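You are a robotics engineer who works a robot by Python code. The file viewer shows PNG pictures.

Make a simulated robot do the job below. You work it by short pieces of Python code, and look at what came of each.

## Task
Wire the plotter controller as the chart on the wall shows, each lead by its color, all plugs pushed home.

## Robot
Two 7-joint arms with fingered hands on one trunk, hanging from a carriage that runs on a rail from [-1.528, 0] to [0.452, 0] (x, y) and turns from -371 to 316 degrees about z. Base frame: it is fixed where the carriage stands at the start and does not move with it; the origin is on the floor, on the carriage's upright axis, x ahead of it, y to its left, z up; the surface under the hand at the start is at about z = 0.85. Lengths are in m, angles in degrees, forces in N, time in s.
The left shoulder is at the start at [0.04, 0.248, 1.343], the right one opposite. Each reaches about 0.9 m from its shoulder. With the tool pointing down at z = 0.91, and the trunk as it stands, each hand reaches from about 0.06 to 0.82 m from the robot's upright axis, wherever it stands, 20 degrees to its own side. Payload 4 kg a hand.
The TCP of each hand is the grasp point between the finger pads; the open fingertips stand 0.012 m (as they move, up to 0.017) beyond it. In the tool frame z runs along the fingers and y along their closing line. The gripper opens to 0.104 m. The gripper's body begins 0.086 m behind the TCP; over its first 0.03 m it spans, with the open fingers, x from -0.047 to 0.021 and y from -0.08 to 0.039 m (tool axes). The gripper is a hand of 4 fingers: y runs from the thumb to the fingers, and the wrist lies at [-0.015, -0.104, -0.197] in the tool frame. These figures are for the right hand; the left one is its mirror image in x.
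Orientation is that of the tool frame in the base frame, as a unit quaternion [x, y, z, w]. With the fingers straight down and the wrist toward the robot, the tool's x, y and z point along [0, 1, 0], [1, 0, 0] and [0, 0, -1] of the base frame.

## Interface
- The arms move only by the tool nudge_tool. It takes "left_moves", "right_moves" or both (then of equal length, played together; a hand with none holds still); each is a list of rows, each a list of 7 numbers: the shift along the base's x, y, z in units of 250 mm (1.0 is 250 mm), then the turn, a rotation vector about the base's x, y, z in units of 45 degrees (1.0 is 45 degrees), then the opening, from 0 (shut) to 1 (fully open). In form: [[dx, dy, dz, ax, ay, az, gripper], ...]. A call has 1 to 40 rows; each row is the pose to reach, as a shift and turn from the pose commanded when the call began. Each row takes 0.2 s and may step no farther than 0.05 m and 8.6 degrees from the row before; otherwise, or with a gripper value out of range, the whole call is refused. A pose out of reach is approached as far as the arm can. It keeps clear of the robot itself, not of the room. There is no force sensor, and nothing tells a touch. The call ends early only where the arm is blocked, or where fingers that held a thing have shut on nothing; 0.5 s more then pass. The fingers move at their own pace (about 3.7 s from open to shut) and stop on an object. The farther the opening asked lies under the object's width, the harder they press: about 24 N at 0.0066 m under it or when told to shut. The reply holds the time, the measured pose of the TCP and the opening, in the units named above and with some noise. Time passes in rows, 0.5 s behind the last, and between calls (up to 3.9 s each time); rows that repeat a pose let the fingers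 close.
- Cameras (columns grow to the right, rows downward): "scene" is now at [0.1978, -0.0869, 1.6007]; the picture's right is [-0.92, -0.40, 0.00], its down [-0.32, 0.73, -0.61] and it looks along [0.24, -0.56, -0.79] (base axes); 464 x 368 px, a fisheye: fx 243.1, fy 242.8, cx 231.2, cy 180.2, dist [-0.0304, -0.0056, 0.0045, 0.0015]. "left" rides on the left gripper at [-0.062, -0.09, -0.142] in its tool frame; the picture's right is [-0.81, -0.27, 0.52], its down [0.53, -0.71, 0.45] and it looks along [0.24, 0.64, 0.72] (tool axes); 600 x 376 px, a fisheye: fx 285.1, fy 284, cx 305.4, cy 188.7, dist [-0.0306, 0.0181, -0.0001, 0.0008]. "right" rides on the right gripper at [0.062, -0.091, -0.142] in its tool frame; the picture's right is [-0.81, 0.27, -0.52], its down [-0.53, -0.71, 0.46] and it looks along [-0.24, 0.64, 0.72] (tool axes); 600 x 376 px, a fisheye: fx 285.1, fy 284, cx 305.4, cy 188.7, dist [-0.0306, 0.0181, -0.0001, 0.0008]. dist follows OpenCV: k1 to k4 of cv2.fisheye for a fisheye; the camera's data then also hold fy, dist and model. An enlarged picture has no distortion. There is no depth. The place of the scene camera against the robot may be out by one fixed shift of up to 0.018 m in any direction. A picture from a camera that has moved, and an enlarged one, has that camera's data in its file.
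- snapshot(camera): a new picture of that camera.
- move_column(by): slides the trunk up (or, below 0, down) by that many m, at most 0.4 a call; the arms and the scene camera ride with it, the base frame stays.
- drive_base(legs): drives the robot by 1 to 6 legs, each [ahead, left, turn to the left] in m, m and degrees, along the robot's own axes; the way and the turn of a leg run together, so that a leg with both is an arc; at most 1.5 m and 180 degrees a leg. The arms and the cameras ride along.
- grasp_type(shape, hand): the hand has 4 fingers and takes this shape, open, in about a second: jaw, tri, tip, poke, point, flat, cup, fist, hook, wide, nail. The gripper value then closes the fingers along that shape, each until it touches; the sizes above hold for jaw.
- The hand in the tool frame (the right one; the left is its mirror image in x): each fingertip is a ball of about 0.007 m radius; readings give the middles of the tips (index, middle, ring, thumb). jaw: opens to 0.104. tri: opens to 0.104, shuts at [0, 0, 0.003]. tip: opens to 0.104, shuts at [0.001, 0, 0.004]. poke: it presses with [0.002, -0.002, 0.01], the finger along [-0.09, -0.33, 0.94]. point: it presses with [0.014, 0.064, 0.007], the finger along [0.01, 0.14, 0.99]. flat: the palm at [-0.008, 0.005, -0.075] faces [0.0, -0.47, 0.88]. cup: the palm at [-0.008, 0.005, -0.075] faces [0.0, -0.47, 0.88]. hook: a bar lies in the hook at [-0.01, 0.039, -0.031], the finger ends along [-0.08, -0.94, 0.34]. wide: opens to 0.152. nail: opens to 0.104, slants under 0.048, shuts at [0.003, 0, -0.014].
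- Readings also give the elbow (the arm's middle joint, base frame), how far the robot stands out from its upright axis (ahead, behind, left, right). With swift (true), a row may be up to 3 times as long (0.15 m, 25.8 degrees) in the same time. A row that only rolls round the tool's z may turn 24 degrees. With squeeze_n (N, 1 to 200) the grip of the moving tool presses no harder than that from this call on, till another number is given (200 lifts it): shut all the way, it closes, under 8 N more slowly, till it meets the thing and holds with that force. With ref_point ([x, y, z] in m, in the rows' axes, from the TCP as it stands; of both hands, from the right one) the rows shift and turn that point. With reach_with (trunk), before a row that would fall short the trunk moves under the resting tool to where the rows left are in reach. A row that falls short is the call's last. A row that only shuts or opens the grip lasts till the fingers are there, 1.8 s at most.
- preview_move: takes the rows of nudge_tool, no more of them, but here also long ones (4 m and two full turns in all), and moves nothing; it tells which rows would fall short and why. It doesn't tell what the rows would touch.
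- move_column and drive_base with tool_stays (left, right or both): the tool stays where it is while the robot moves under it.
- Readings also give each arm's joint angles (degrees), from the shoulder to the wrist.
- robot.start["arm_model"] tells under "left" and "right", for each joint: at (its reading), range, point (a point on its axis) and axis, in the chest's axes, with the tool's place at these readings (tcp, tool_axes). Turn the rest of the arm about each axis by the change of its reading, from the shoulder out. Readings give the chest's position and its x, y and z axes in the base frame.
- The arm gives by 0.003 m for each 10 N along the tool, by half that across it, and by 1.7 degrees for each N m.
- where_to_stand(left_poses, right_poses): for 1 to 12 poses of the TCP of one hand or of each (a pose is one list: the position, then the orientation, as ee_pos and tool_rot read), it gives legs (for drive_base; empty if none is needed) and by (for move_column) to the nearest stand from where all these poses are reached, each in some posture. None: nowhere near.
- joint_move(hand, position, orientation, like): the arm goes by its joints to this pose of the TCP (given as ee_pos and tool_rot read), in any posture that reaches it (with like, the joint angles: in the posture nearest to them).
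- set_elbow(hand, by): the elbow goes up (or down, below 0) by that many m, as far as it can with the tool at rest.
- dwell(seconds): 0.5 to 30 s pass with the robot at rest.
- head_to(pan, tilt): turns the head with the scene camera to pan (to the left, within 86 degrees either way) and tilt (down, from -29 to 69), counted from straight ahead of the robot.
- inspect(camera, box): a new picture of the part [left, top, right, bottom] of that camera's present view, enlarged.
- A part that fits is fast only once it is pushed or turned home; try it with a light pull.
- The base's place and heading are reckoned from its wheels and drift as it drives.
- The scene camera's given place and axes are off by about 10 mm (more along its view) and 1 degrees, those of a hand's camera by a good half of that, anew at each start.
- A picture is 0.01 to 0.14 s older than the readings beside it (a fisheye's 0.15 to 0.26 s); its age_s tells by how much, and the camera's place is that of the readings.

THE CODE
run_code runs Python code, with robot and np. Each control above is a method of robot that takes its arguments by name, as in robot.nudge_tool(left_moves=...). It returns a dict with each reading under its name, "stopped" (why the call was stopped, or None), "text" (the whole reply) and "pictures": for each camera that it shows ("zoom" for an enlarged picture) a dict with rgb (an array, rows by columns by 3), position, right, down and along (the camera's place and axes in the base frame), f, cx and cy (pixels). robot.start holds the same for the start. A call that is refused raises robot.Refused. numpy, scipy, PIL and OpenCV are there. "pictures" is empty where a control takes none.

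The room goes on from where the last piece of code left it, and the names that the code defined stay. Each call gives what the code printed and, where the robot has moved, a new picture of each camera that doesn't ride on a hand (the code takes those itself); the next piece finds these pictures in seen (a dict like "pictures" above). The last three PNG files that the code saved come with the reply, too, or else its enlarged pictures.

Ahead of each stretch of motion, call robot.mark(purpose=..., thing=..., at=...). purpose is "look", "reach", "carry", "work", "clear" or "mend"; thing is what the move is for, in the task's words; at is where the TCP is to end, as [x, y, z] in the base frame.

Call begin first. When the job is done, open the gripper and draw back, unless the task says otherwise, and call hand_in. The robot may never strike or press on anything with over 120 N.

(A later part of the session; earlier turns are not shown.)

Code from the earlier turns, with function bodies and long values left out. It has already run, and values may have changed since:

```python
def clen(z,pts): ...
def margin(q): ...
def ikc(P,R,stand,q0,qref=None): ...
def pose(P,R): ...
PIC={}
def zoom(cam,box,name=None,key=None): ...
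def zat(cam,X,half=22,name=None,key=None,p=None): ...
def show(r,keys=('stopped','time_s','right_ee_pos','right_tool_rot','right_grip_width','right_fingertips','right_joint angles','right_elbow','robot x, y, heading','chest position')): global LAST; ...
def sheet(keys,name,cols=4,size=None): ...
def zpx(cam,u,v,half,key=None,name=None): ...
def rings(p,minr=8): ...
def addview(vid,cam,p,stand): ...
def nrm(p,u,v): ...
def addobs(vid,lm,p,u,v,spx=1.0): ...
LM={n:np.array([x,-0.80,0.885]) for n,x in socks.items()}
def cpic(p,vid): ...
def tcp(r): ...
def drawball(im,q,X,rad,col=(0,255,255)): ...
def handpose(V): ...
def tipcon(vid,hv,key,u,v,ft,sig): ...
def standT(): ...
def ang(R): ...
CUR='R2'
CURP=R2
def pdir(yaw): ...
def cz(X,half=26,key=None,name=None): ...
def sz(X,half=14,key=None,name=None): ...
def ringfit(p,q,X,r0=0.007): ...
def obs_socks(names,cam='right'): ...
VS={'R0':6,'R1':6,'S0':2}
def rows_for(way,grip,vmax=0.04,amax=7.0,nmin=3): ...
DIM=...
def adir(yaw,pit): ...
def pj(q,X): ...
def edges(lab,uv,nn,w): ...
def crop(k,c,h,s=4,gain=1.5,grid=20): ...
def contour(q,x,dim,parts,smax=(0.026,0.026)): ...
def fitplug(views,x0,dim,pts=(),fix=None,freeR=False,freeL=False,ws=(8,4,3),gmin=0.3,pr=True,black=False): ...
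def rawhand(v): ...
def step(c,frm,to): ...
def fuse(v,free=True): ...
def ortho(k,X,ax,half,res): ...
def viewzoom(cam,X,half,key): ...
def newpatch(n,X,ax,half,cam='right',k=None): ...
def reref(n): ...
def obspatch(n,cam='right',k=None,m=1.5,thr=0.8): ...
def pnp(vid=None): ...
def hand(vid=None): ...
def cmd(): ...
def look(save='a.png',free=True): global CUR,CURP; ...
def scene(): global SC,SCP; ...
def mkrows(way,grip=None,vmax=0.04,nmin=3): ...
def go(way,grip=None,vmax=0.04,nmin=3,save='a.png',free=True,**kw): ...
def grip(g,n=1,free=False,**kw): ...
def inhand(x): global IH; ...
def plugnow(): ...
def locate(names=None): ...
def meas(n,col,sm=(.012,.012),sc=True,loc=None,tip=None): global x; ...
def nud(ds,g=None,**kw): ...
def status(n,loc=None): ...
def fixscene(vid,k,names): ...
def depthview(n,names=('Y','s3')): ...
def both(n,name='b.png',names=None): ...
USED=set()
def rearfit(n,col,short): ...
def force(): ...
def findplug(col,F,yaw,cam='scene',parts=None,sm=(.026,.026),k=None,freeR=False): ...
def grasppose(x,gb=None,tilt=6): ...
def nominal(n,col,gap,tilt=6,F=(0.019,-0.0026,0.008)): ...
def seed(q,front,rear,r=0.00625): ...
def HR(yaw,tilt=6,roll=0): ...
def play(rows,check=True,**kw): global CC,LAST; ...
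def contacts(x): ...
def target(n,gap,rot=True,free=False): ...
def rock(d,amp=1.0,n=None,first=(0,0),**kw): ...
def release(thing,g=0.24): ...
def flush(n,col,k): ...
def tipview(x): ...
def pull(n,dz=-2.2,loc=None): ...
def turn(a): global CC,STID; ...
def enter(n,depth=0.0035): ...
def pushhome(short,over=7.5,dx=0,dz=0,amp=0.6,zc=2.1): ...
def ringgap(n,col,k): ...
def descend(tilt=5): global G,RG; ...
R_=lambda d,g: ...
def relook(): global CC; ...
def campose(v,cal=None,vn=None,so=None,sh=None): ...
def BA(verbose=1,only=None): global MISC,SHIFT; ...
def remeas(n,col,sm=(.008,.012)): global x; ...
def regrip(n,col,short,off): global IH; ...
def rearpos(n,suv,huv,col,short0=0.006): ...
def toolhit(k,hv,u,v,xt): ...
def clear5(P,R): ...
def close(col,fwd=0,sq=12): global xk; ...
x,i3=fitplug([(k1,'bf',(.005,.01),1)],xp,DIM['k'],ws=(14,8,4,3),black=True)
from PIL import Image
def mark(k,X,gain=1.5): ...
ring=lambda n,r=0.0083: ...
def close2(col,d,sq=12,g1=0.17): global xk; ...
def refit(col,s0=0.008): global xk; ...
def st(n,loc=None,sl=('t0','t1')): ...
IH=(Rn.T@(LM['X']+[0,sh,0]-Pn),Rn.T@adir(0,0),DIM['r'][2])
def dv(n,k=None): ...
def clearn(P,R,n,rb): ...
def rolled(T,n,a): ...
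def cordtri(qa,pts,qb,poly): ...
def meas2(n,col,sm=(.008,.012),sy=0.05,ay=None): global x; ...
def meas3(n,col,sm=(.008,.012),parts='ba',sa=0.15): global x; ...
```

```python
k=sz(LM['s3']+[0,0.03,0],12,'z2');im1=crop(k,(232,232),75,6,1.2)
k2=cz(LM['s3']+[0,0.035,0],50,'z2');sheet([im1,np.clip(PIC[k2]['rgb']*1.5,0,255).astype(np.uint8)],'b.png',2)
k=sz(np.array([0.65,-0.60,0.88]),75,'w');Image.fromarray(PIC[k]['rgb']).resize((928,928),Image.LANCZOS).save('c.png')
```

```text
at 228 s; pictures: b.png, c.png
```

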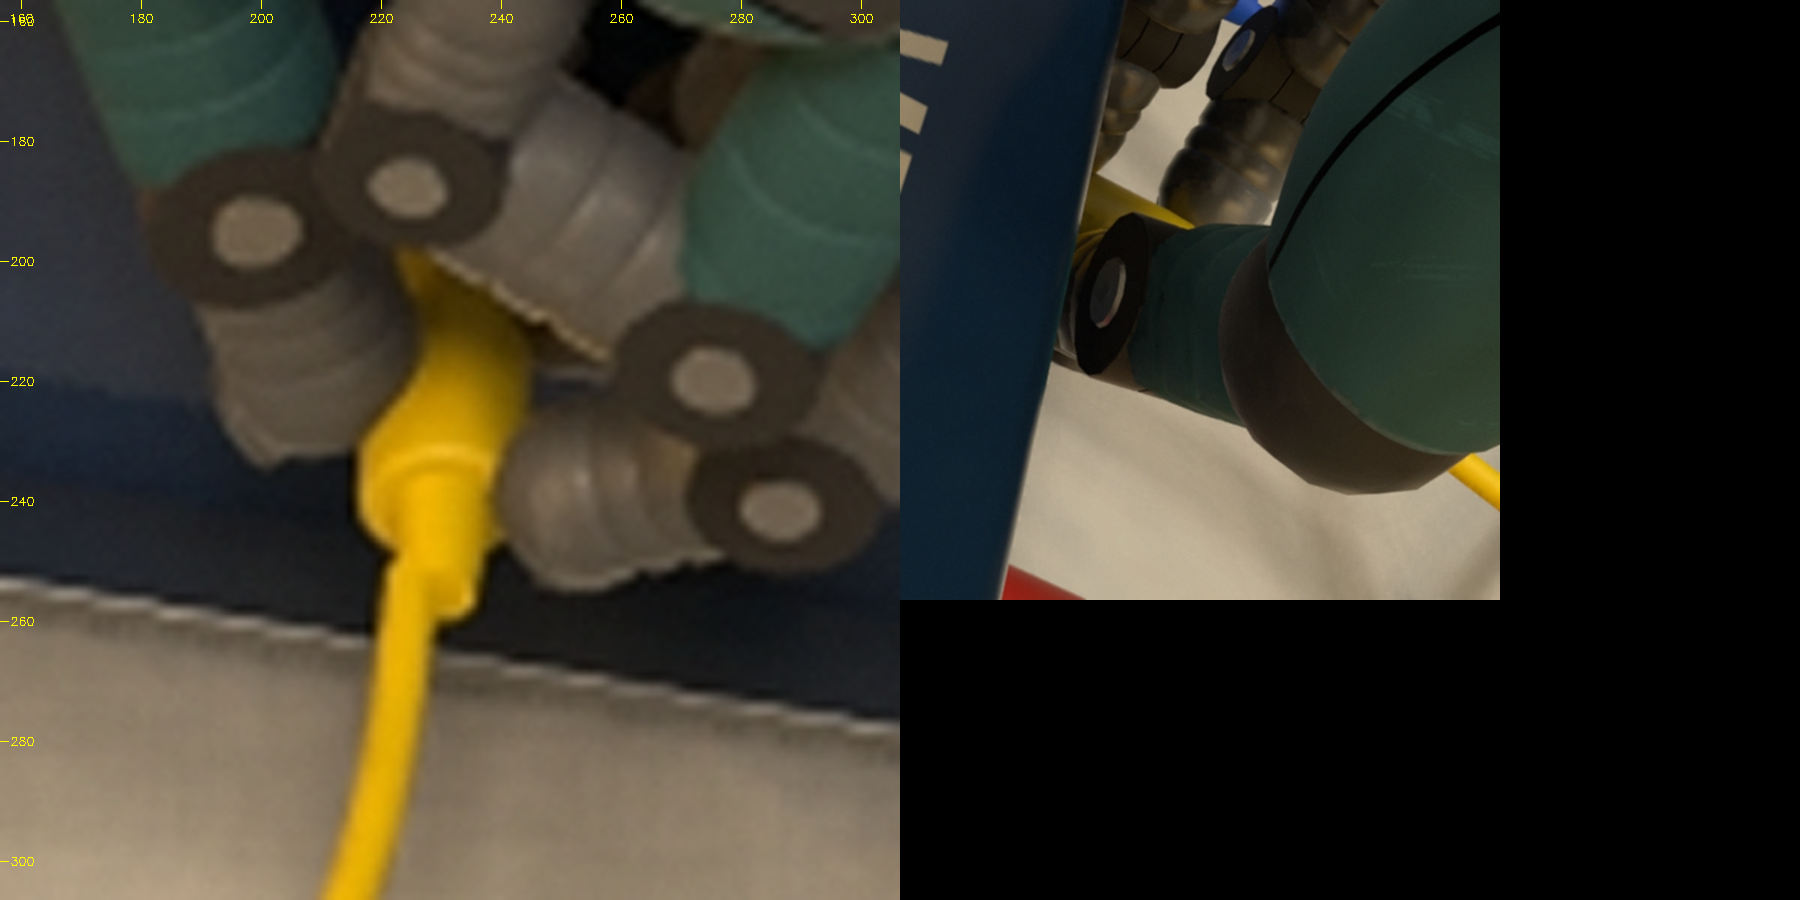

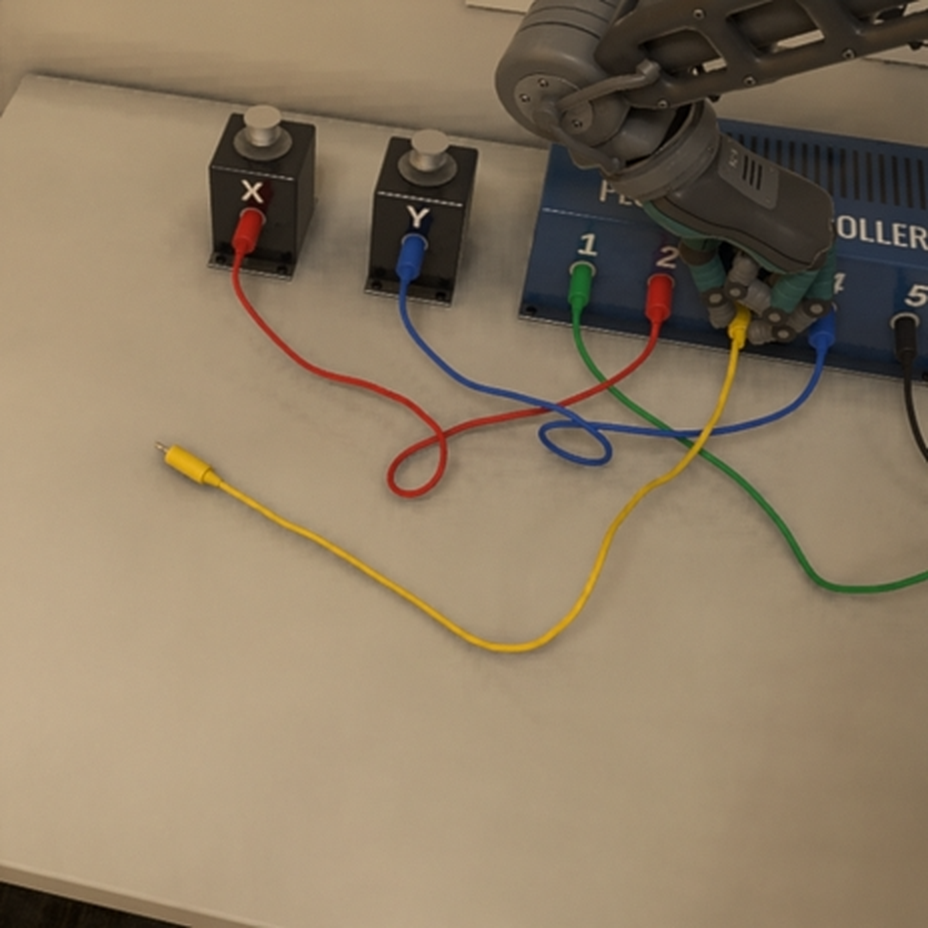

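```python
play([R_((0.8,0.3,0),0.17)],False);look(None,False);st('s3',None,('t4','t5'));Image.fromarray(dv('s3')).save('c.png')
```

```text
t 228.9 stop None w 0.0175 [[0.0079, 0.0154, 0.0041], [-0.0098, 0.0157, 0.0041], [-0.0248, -0.0077, -0.0578], [-0.0004, -0.0179, 0.003]] q [19.0, 102.0, -61.7, 85.5, -92.6, 89.9, -18.9]
R111 cmd [ 0.4825 -0.7517  0.8971] [-1.48  3.04  7.3 ] pic-cmd [ 1.2 -2.   1.5] read-cmd [-0.8 -1.8  0.4] dang [-0.13  0.2   0.04]
[None, ('t1', 0.97, [-0.2, 0.4, 0.0]), ('t2', 0.96, [-0.4, 0.3, 0.0]), ('t3', 0.97, [-0.6, 0.4, 0.0]), ('t4', 0.98, [-0.8, 0.4, 0.0]), ('t5', 0.98, [-0.9, 0.4, 0.0]), ('u0', 0.14), ('u1', 0.24)]
pnp R111 [-0.   -0.02  0.03] [ 0.   -0.22 -0.38] chi2 0.6 n 5
[('t4', 0.97, [-0.9, 0.2, 0.0]), ('t5', 0.97, [-0.9, 0.3, 0.0])]
pred tip-sock [ 1.23 -9.51  1.65] [0.   0.12] hand-cmd [ 0.2 -2.2  0.5]
pnp S111 [-0.01 -0.03  0.04] [ 0.06 -0.02 -0.  ] chi2 0.2 n 2
gauge N (x,y) 0 0
at 229 s; pictures: scene, b.png, c.png
```

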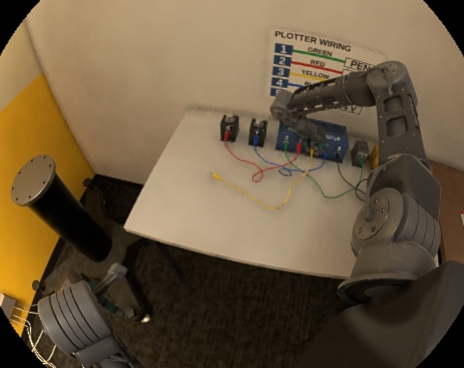

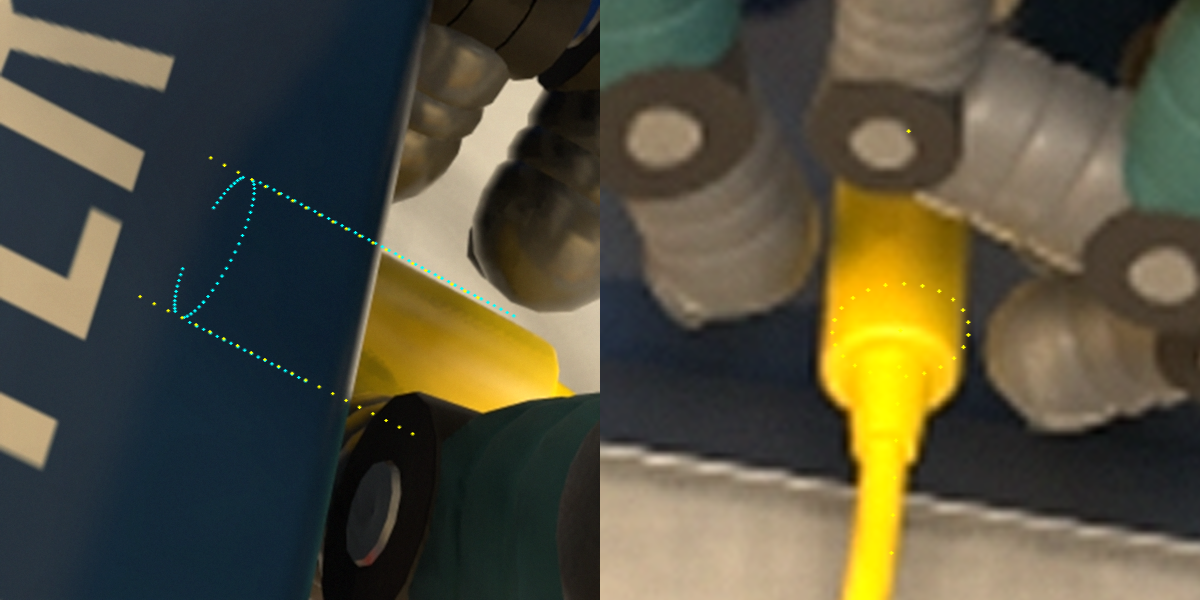

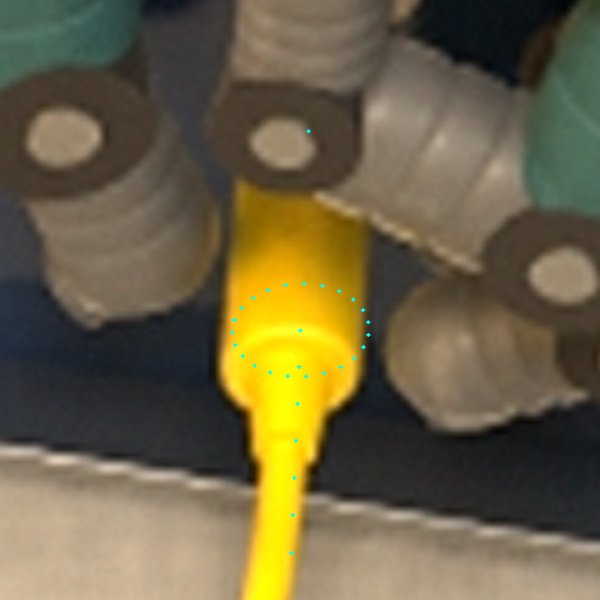

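```python
def regrip2(n,col,short,off,roll=0,back=0.0205,dx=-0.0012,dz=0.003):
    global IH
    P,R=rolled((LM[n]+[dx,short+back,dz],HR(-3,6)),n,roll)
    rows=mkrows([(P-np.array(off),R)],vmax=0.008,nmin=2);rows.append(rows[-1][:6]+[0.0]);play(rows,False,squeeze_n=200);look(None,False);VS[CUR]=np.array([1.5,1.5,1.5,4,4,4]);locate()
    P,R=hand();IH=(R.T@(LM[n]+[0,short,0]-P),R.T@adir(0,0),DIM[col][2]);contacts(plugnow())
regrip2('s3','y',0.0057,[0.0002,-0.002,0.0003],7);st('s3',[],('t4','t5'));Image.fromarray(dv('s3')).save('c.png')
```

```text
t 231.1 stop None w 0.0055 [[0.0078, 0.01, 0.0039], [-0.0049, 0.0104, 0.0036], [-0.0245, -0.007, -0.0611], [0.0004, -0.0107, 0.0027]] q [18.6, 102.9, -62.5, 88.5, -93.7, 88.1, -14.0]
R112 cmd [ 0.4811 -0.747   0.8929] [-2.24  6.32  7.03] pic-cmd [ 0.2 -2.1  2.7] read-cmd [-1.  -2.   0.4] dang [ 0.13 -0.03  0.01]
[None, ('t1', 0.98, [-1.4, -0.5, 0.0]), ('t2', 0.97, [-1.7, -0.5, 0.0]), ('t3', 0.96, [-2.1, -0.5, 0.0]), ('t4', 0.98, [-2.5, -0.4, 0.0]), ('t5', 0.98, [-2.8, -0.4, 0.0]), ('u0', 0.16), ('u1', 0.09)]
pnp R112 [ 0.01 -0.06  0.04] [ 0.97  0.64 -0.66] chi2 1.0 n 5
index s,lat,up [-13.4 -11.    1.8] | middle s,lat,up [-26.  -10.9   0.8] | thumb s,lat,up [-19.8   9.9  -0.3] | 
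[None, ('t1', 0.98, [0.0, 0.1, 0.0]), ('t2', 0.98, [-0.0, 0.0, 0.0]), ('t3', 0.97, [-0.0, 0.0, 0.0]), ('t4', 0.99, [-0.0, 0.0, 0.0]), ('t5', 0.99, [-0.0, 0.0, 0.0]), ('u0', 0.14), ('u1', 0.09)]
pnp R112 [ 0.01 -0.04  0.02] [ 0.94  0.58 -0.78] chi2 0.7 n 5
[('t4', 0.97, [-1.1, 0.3, 0.0]), ('t5', 0.97, [-1.1, 0.3, 0.0])]
pred tip-sock [-0.08 -7.98 -0.08] [-0.02  0.  ] hand-cmd [ 0.6 -1.5  0.7]
pnp S112 [-0.01 -0.04  0.05] [ 0.07 -0.02 -0.  ] chi2 0.3 n 2
gauge N (x,y) 0 3
at 231 s; pictures: scene, b.png, c.png
```

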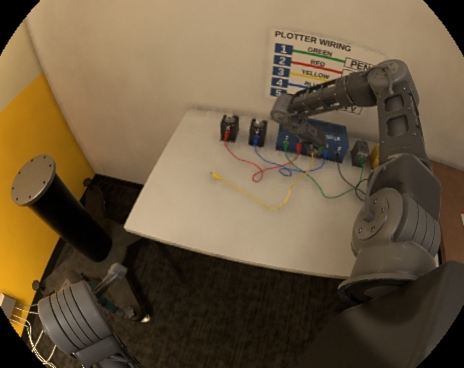

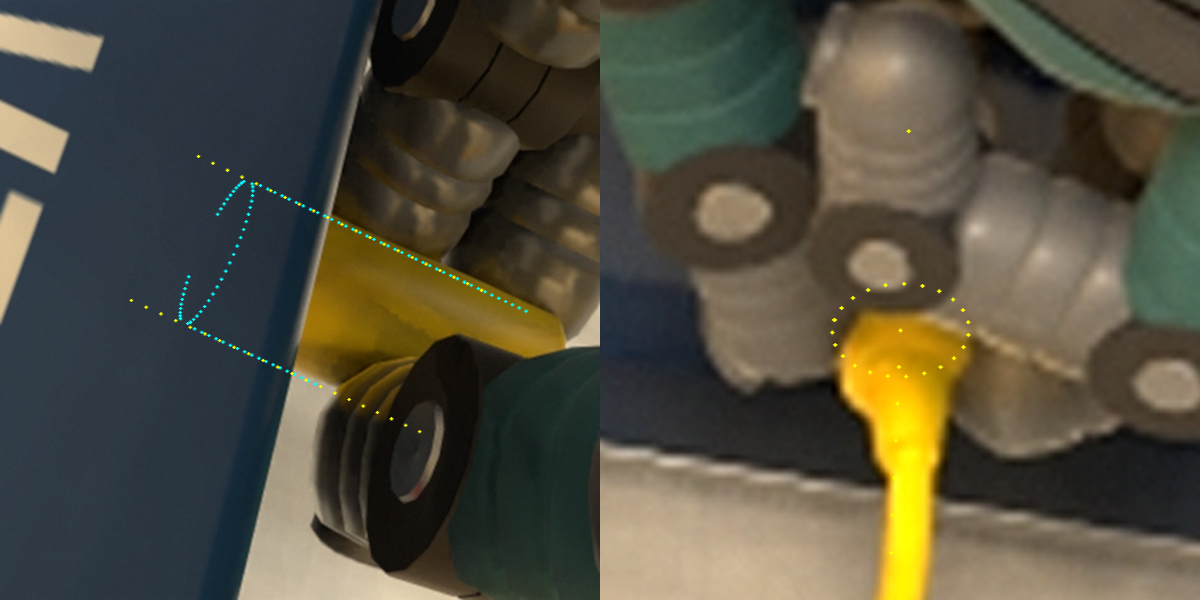

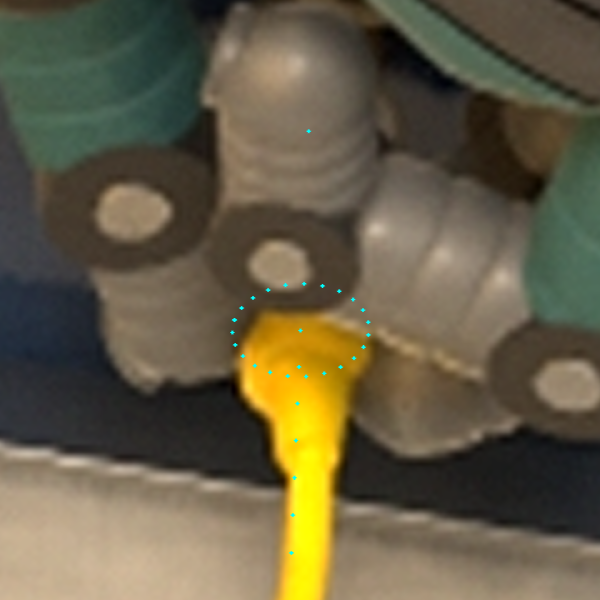

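```python
robot.mark(purpose='work',thing='push yellow plug home in socket 3',at=(cmd()[0]+[0.001,-0.007,0]).tolist())
rock((0,-9,1.8),amp=0.6,n=6,first=(1.2,0.8),squeeze_n=200);st('s3',None,('t4','t5'));Image.fromarray(dv('s3')).save('c.png')
```

```text
t 232.6 stop None w 0.0059 [[0.0085, 0.0098, 0.0035], [-0.0142, 0.0092, 0.0041], [-0.0252, -0.0053, -0.0667], [-0.0019, -0.0099, 0.003]] q [18.5, 102.4, -62.0, 87.1, -93.9, 88.5, -15.0]
R113 cmd [ 0.4823 -0.756   0.8955] [-2.24  6.32  7.03] pic-cmd [ 0.4  3.1 -1.6] read-cmd [-1.  3. -1.] dang [ 0.08 -0.09 -0.  ]
[None, ('t1', 0.97, [-0.5, -1.0, 0.0]), ('t2', 0.97, [-0.8, -0.9, 0.0]), ('t3', 0.96, [-1.0, -0.9, 0.0]), ('t4', 0.98, [-1.3, -0.9, 0.0]), ('t5', 0.99, [-1.5, -0.8, 0.0]), ('u0', 0.14), ('u1', 0.09)]
pnp R113 [ 0.01 -0.03  0.04] [ 0.25  1.03 -0.5 ] chi2 0.7 n 5
[('t4', 0.97, [-0.8, 1.0, 0.0]), ('t5', 0.97, [-0.7, 1.0, 0.0])]
pred tip-sock [  0.44 -11.41  -0.03] [-0.05 -0.07] hand-cmd [-0.   4.1 -1.8]
pnp S113 [-0.04 -0.03  0.05] [ 0.06 -0.03  0.02] chi2 0.3 n 2
gauge N (x,y) -2 24
at 233 s; pictures: scene, b.png, c.png
```

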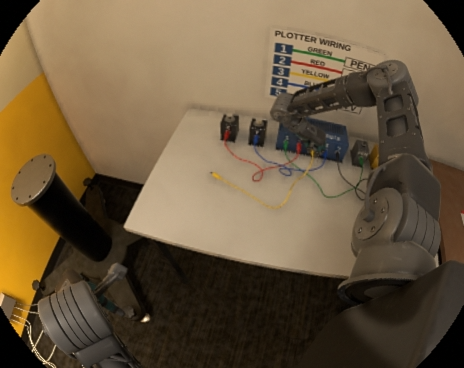

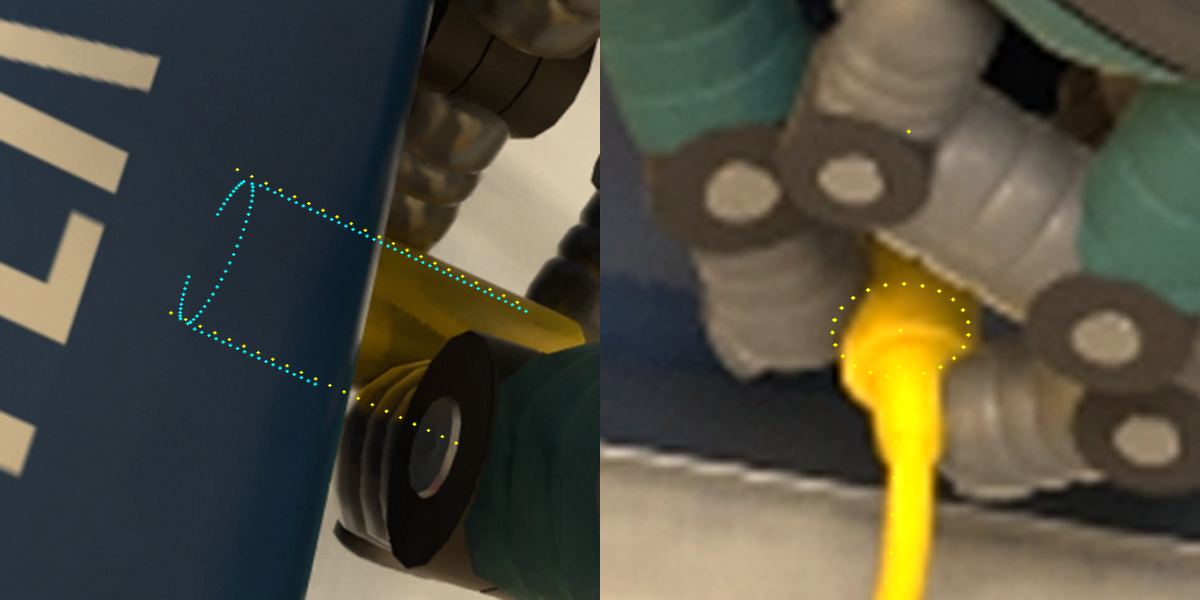

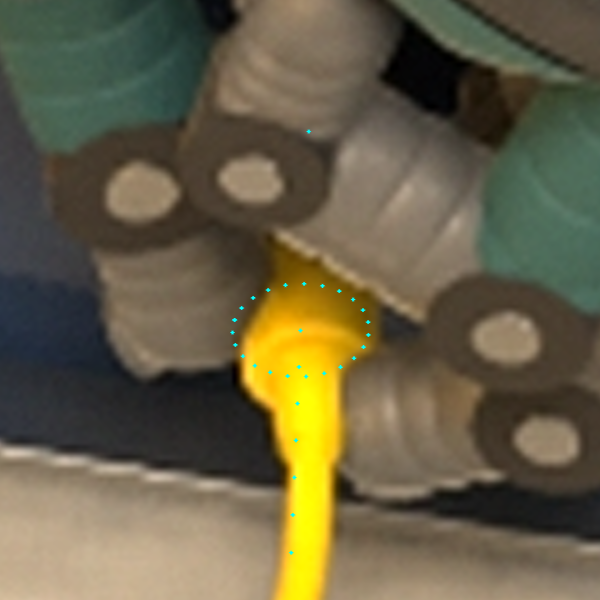

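```python
rearpos('s3',(310,372),[(400,250),(540,307)],'y',0.0045)
rock((0,-3.5,0.6),amp=0.7,n=4,first=(1.7,1.2));st('s3',None,('t4','t5'));Image.fromarray(dv('s3')).save('c.png')
```

```text
rear dx,short,dz mm [-1.33  4.41 -1.09] [-0.1  0.1  0.9 -0.2 -0.2]
t 233.7 stop None w 0.0058 [[0.0085, 0.0098, 0.0035], [-0.0142, 0.0092, 0.0041], [-0.0252, -0.0053, -0.0667], [-0.0019, -0.0099, 0.003]] q [18.5, 101.9, -61.5, 86.2, -93.8, 89.3, -15.4]
R114 cmd [ 0.484  -0.7595  0.8973] [-2.24  6.32  7.03] pic-cmd [-0.2  6.1 -2.2] read-cmd [-0.8  6.2 -2.7] dang [-0.28 -0.33  0.15]
[None, ('t1', 0.97, [0.0, 1.0, 0.0]), ('t2', 0.97, [-0.3, 0.7, 0.0]), ('t3', 0.96, [-0.5, 0.5, 0.0]), ('t4', 0.98, [-0.7, 0.3, 0.0]), ('t5', 0.98, [-0.8, 0.1, 0.0]), ('u0', 0.14), ('u1', 0.09)]
pnp R114 [-0.02  0.04 -0.3 ] [-0.37 -1.06 -0.73] chi2 3.6 n 5
[('t4', 0.97, [-1.0, 0.5, 0.0]), ('t5', 0.97, [-0.9, 0.6, 0.0])]
pred tip-sock [  1.04 -13.34   0.34] [-0.77 -0.28] hand-cmd [-0.7  5.6 -3.1]
pnp S114 [-0.02 -0.03  0.05] [ 0.06 -0.02  0.01] chi2 0.3 n 2
gauge N (x,y) -7 31
at 234 s; pictures: scene, b.png, c.png
```

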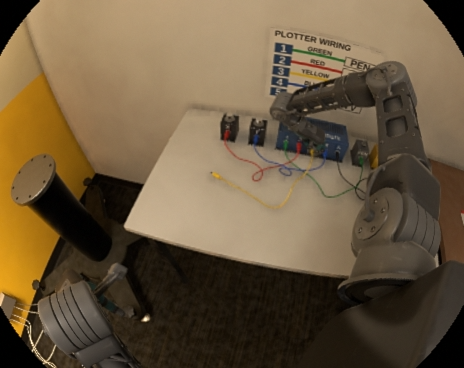

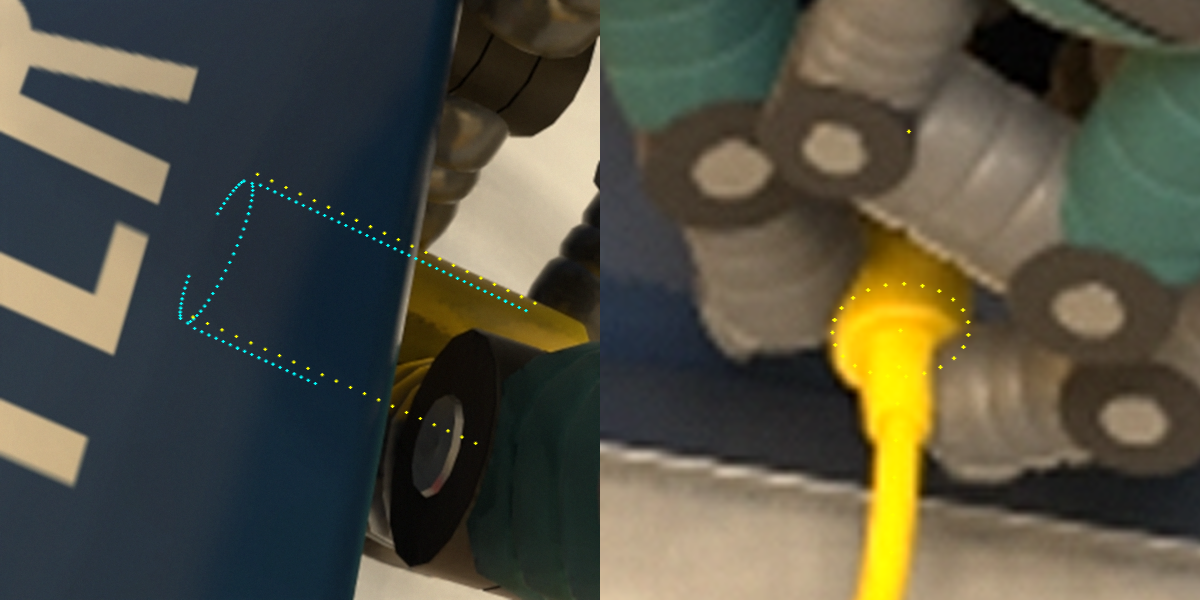

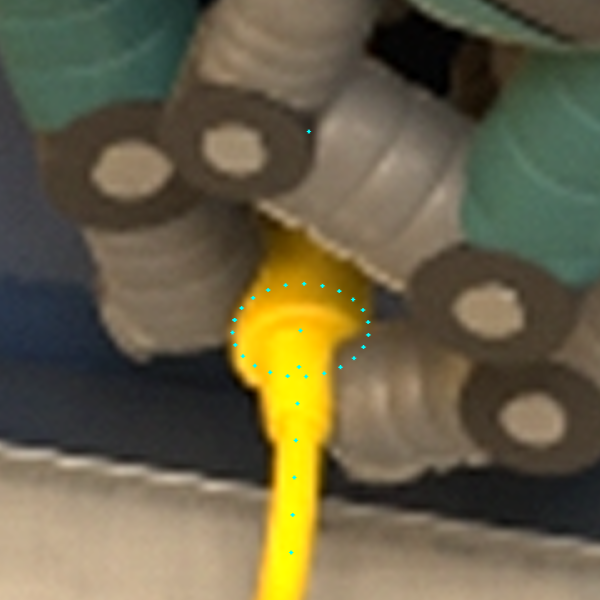

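```python
rock((0.2,-4.5,0.8),amp=0.7,n=4,first=(0,0));st('s3',None,('t4','t5'));Image.fromarray(dv('s3')).save('c.png')
```

```text
t 234.7 stop None w 0.0055 [[0.0085, 0.0098, 0.0035], [-0.0143, 0.01, 0.0038], [-0.0252, -0.0053, -0.0667], [-0.0019, -0.0099, 0.003]] q [18.5, 101.5, -61.2, 85.0, -94.0, 89.6, -16.3]
R115 cmd [ 0.4842 -0.764   0.8981] [-2.24  6.32  7.03] pic-cmd [ 0.1  6.1 -2.9] read-cmd [-1.7  6.5 -3.2] dang [-0.14 -0.43  0.2 ]
[None, ('t1', 0.97, [-0.1, 0.7, 0.0]), ('t2', 0.97, [-0.2, 0.4, 0.0]), ('t3', 0.97, [-0.3, 0.1, 0.0]), ('t4', 0.99, [-0.3, -0.1, 0.0]), ('t5', 0.99, [-0.3, -0.2, 0.0]), ('u0', 0.13), ('u1', 0.09)]
pnp R115 [-0.01  0.1  -0.34] [-0.11 -0.83 -0.56] chi2 5.2 n 5
[('t4', 0.97, [-1.0, 1.1, 0.0]), ('t5', 0.97, [-0.9, 1.1, 0.0])]
pred tip-sock [  1.14 -17.4    0.76] [-0.66 -0.39] hand-cmd [-0.9  6.  -3.4]
pnp S115 [-0.04 -0.03  0.06] [ 0.07 -0.04  0.02] chi2 0.4 n 2
gauge N (x,y) -7 37
at 235 s; pictures: scene, b.png, c.png
```

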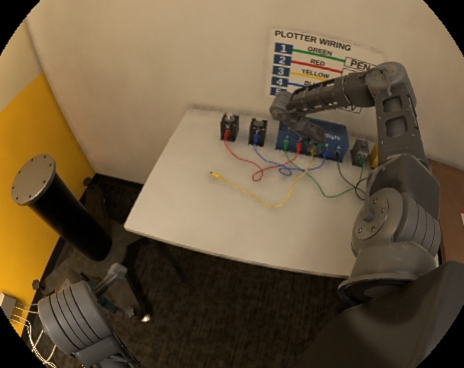

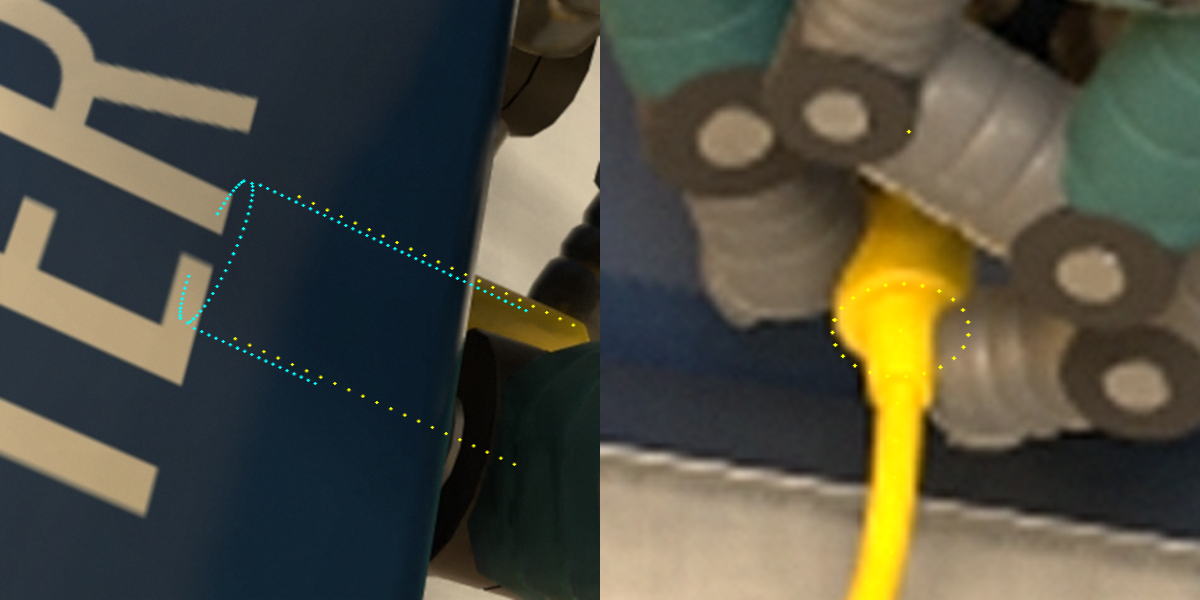

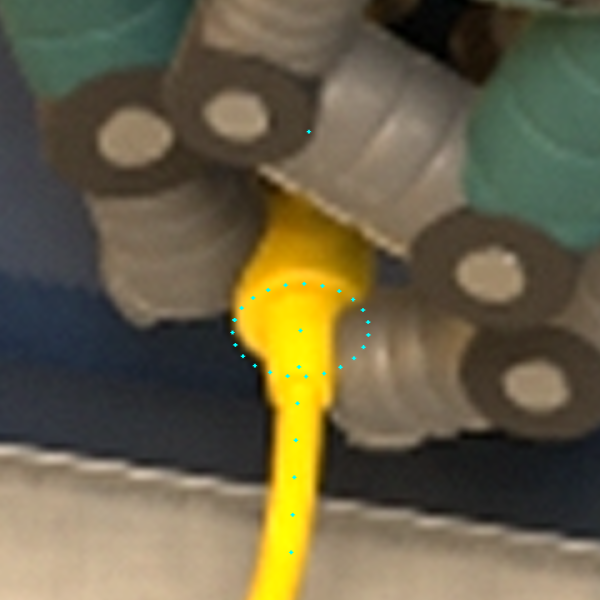

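```python
imA=dv('s3');rock((0,-1.6,0),amp=0.5,n=2,first=(-0.2,-0.6));st('s3',None,('t4','t5'));sheet([imA,dv('s3')],'c.png',2)
```

```text
t 235.3 stop None w 0.0056 [[0.0085, 0.0098, 0.0035], [-0.0143, 0.01, 0.0038], [-0.0252, -0.0053, -0.0667], [-0.0019, -0.0099, 0.003]] q [18.4, 101.4, -61.2, 84.8, -94.1, 89.5, -16.6]
R116 cmd [ 0.484  -0.7656  0.8975] [-2.24  6.32  7.03] pic-cmd [-0.9  8.9 -3.3] read-cmd [-1.5  6.9 -3.1] dang [-0.08 -0.62  0.34]
[None, ('t1', 0.97, [-0.8, 0.3, 0.0]), ('t2', 0.96, [-0.7, 0.5, 0.0]), ('t3', 0.96, [-0.7, 0.6, 0.0]), ('t4', 0.98, [-0.6, 0.7, 0.0]), ('t5', 0.99, [-0.6, 0.8, 0.0]), ('u0', 0.13), ('u1', 0.26)]
pnp R116 [-0.   -0.01  0.21] [ 0.92 -0.14  0.14] chi2 1.8 n 5
[('t4', 0.97, [-0.8, 0.4, 0.0]), ('t5', 0.97, [-0.8, 0.5, 0.0])]
pred tip-sock [  1.68 -17.67   0.4 ] [-0.08 -0.59] hand-cmd [-0.5  7.4 -3.1]
pnp S116 [-0.02 -0.03  0.04] [ 0.05 -0.02  0.01] chi2 0.2 n 2
gauge N (x,y) -5 39
at 235 s; pictures: scene, b.png, c.png
```

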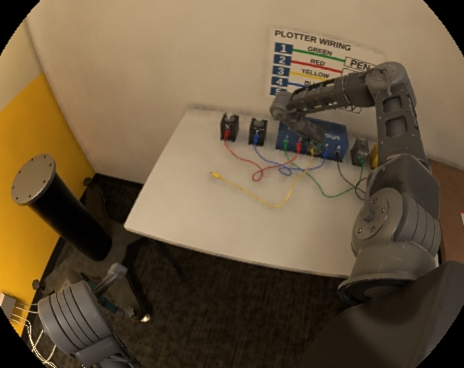

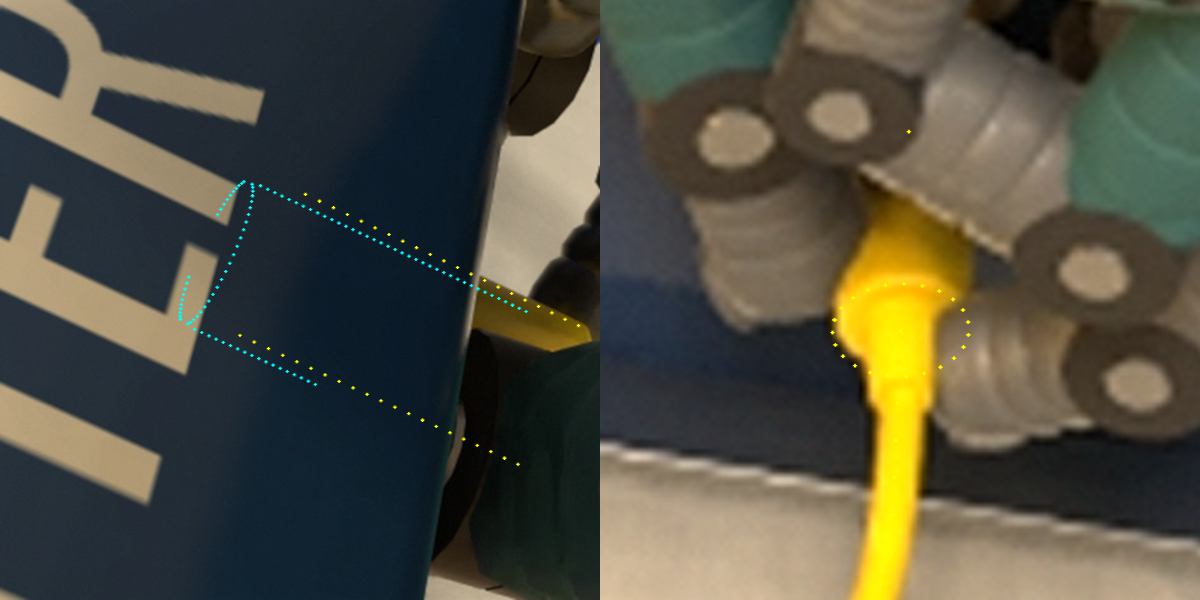

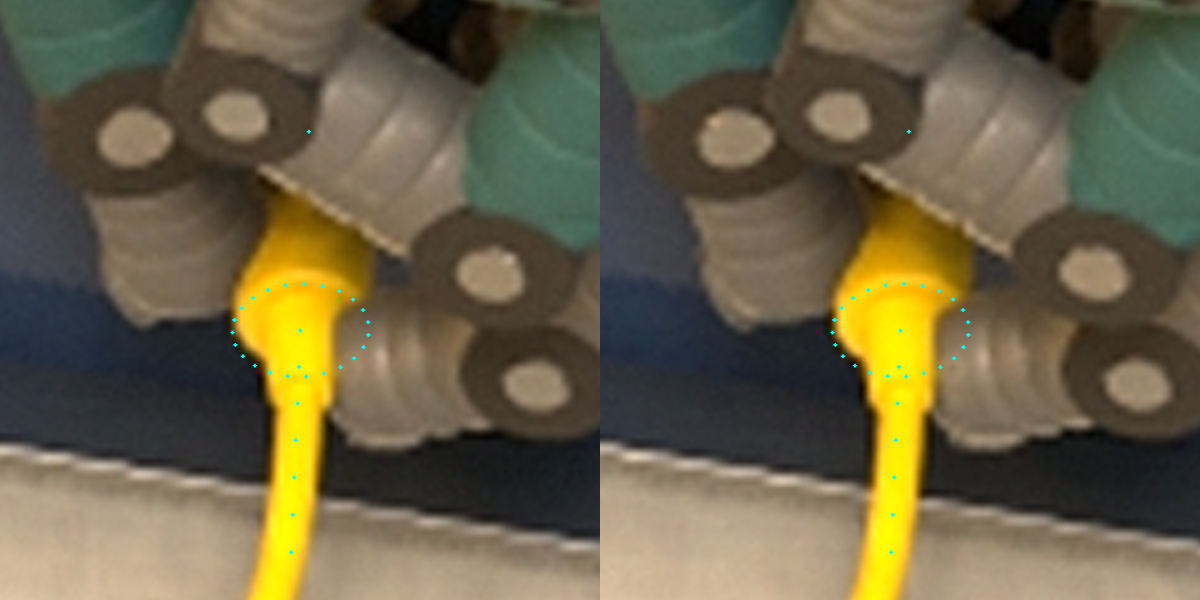

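```python
robot.mark(purpose='work',thing='light pull on yellow plug in socket 3',at=(cmd()[0]+[-0.0015,0.012,-0.004]).tolist())
imA=dv('s3');nud([(-0.6,4.7,-1.7),(-1.2,9.2,-3.3),(-1.5,12,-4.2)]);st('s3',None,('t4','t5'))
q=cpic(PIC['S110_w'],'S110');F,yw=seed(q,(170/2,453/2),(208/2,475/2));xy2,i2=findplug('y',F,yw)
sheet([imA,dv('s3'),i2],'c.png',3)
```

```text
t 236.1 stop None w 0.0051 [[0.0085, 0.0098, 0.0035], [-0.0142, 0.0093, 0.0042], [-0.0252, -0.0053, -0.0667], [-0.0012, -0.0102, 0.0028]] q [18.2, 102.1, -61.7, 86.8, -94.2, 88.4, -14.7]
R117 cmd [ 0.4825 -0.7536  0.8933] [-2.24  6.32  7.03] pic-cmd [ 1.8 -1.9  1.5] read-cmd [-0.6 -2.2 -0.5] dang [ 0.11  0.38 -0.01]
[None, ('t1', 0.97, [-0.1, 1.4, 0.0]), ('t2', 0.97, [-0.1, 1.4, 0.0]), ('t3', 0.97, [0.0, 1.3, 0.0]), ('t4', 0.98, [0.2, 1.3, 0.0]), ('t5', 0.98, [0.4, 1.3, 0.0]), ('u0', 0.12), ('u1', 0.22)]
pnp R117 [-0.02  0.1  -0.04] [ 0.32 -1.39 -0.09] chi2 1.3 n 5
[('t4', 0.97, [-1.2, -1.5, 0.0]), ('t5', 0.97, [-1.3, -1.5, 0.0])]
pred tip-sock [  1.35 -16.51   0.45] [-0.09  0.43] hand-cmd [ 0.7 -3.4  0.6]
pnp S117 [ 0.05 -0.04  0.03] [ 0.06  0.03 -0.05] chi2 0.4 n 2
gauge N (x,y) 2 -7
F [ 0.809  -0.5929  0.8563] yaw,pitch [68.26 -0.  ] R,L [ 6.235 13.65 ] tip [ 0.8217 -0.5979  0.8563] sd [0.11 0.13 0.02] [0.39 0.05] cost 9.3
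at 236 s; pictures: scene, b.png, c.png
```

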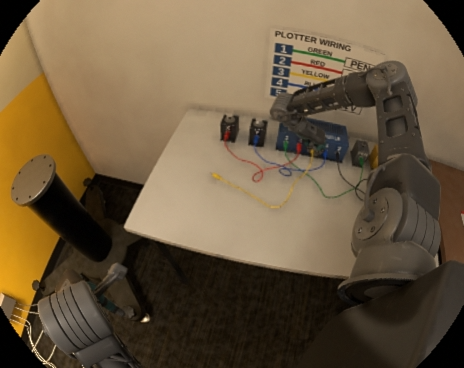

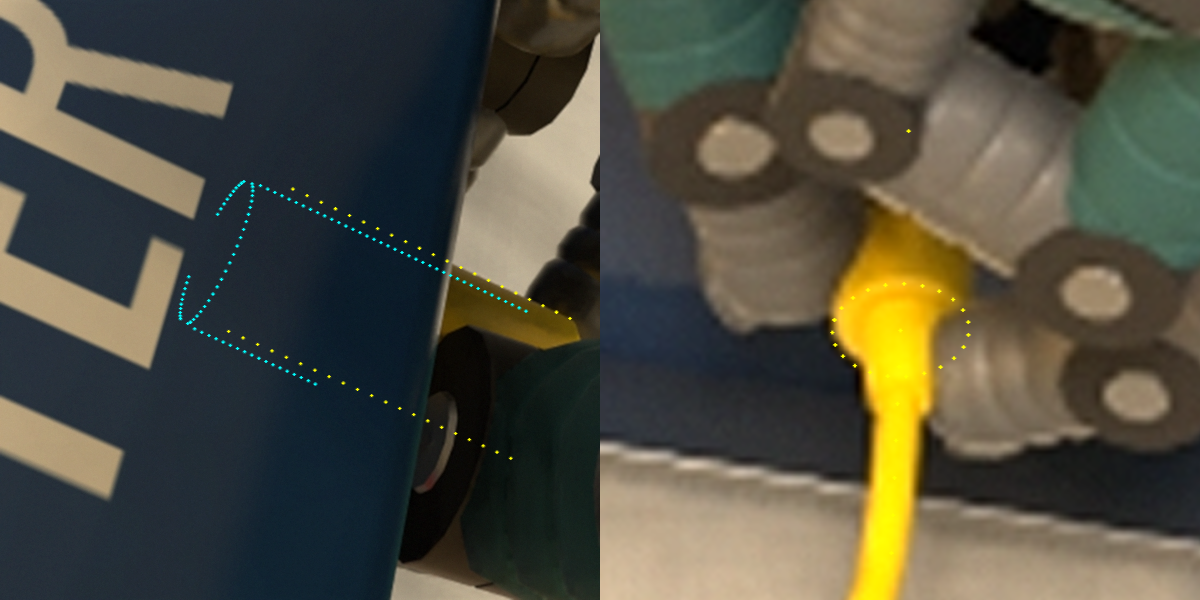

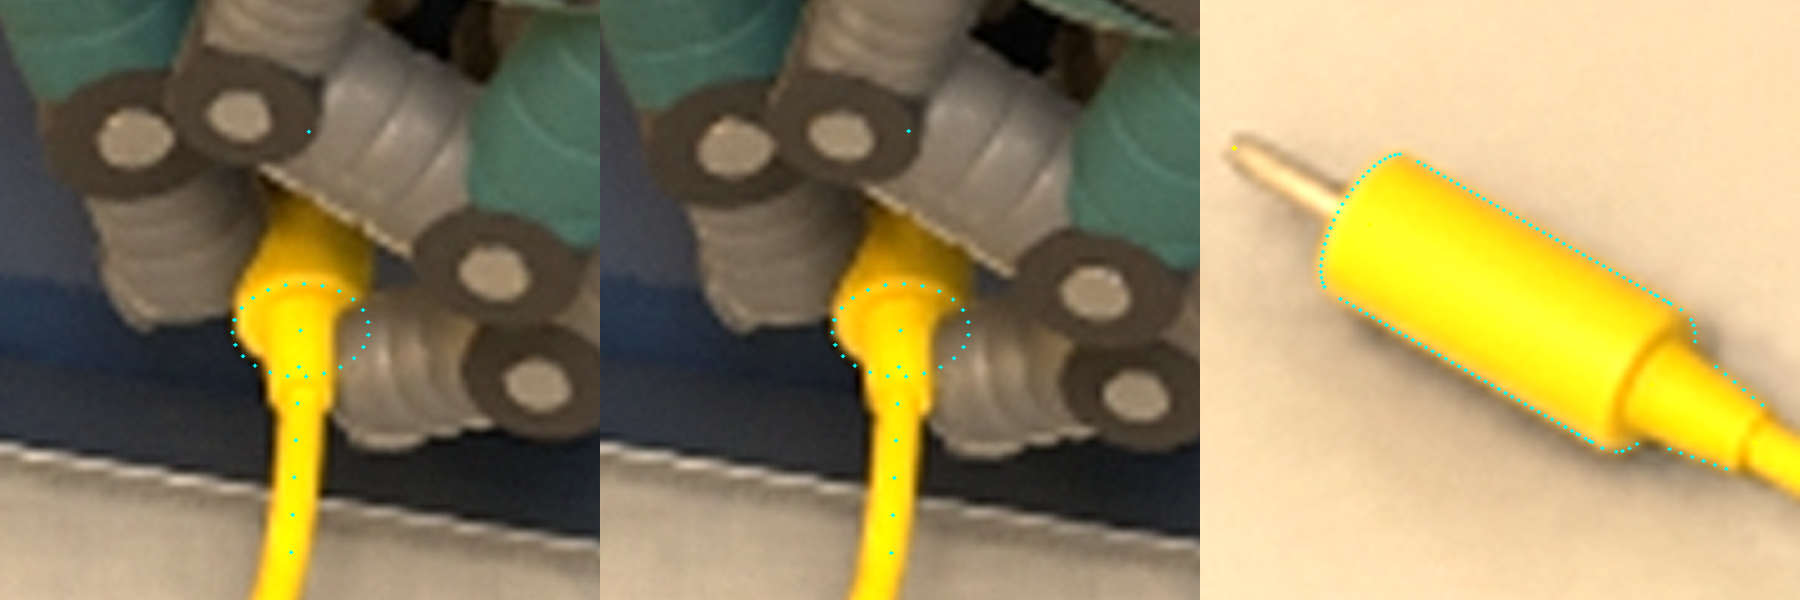

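```python
USED.add('s3');xk=xy2.copy();G,RG=grasppose(xk,gb=0.0175,tilt=5);G=G-np.array([0.0005,-0.0015,0])
c=cmd()
way=[(c[0]+[0.003,0.007,0.026],c[1]),(np.array([0.52,-0.705,0.965]),HR(8,5,3)),(np.array([0.70,-0.62,0.97]),HR(50,5)),(G+[-0.006,-0.002,0.05],RG),(G+[0,0,0.02],RG)]
print(robot.preview_move(right_moves=mkrows(way,0.2))['text'])
c=release('yellow plug in socket 3',0.17)
robot.mark(purpose='reach',thing='yellow lead, second plug',at=G.tolist())
go(way,grip=lambda i,n:0.17 if i<4 else 0.2,save=None)
VS[CUR]=np.array([1.5,1.5,1.5,4,4,4]);locate()
xk,im=findplug('y',xk[:3],xk[3],'right',parts='bf',sm=(.02,.016));contacts(xk);print('hand-cmd',((hand()[0]-cmd()[0])*1000).round(1))
ims=[im,CURP['rgb']]
try: k=cz(LM['s3']+[0,0.008,0],12,'Gs3');ims.append(np.clip(PIC[k]['rgb']*1.3,0,255).astype(np.uint8))
except Exception as e: print(e)
sheet(ims,'b.png',2)
```

```text
every row is in reach
right fingertips at the last pose, as now bent (base frame): [[0.798, -0.601, 0.878], [0.776, -0.59, 0.876], [0.766, -0.57, 0.945], [0.796, -0.578, 0.878]]
t 237.2 stop None w 0.0195 [[0.0089, 0.0157, 0.0037], [-0.0096, 0.0159, 0.0035], [-0.0251, -0.0073, -0.0562], [-0.0005, -0.017, 0.0028]] q [18.1, 102.1, -61.8, 86.8, -94.2, 88.4, -14.7]
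t 240.6 stop None w 0.0212 [[0.009, 0.0175, 0.0043], [-0.0095, 0.0185, 0.0041], [-0.0251, -0.0073, -0.0562], [0.0003, -0.0176, 0.0037]] q [27.1, 70.3, -44.2, 104.6, -141.7, 102.0, -46.7]
R118 cmd [ 0.7919 -0.5858  0.8814] [66.26  5.   -0.  ] pic-cmd [-0.1 -2.4  0.3] read-cmd [-0.8 -0.7 -1.8] dang [-0.13  0.17  0.07]
[('t0', 0.58), ('t1', 0.47), ('t2', 0.53), ('t3', 0.61), ('t4', 0.36), ('t5', 0.29), ('u0', 0.37), ('u1', 0.24)]
no obs
F [ 0.811  -0.5909  0.8563] yaw,pitch [73.07 -0.  ] R,L [ 6.254 13.65 ] tip [ 0.8241 -0.5949  0.8563] sd [0.09 0.09 0.02] [0.45 0.05] cost 7.2
index s,lat,up [-12.6 -20.   21.2] | middle s,lat,up [-31.1 -18.8  19.8] | thumb s,lat,up [-17.1  15.9  21. ] | 
hand-cmd [-0.2 -0.8 -0.4]
at 241 s; pictures: scene, b.png
```

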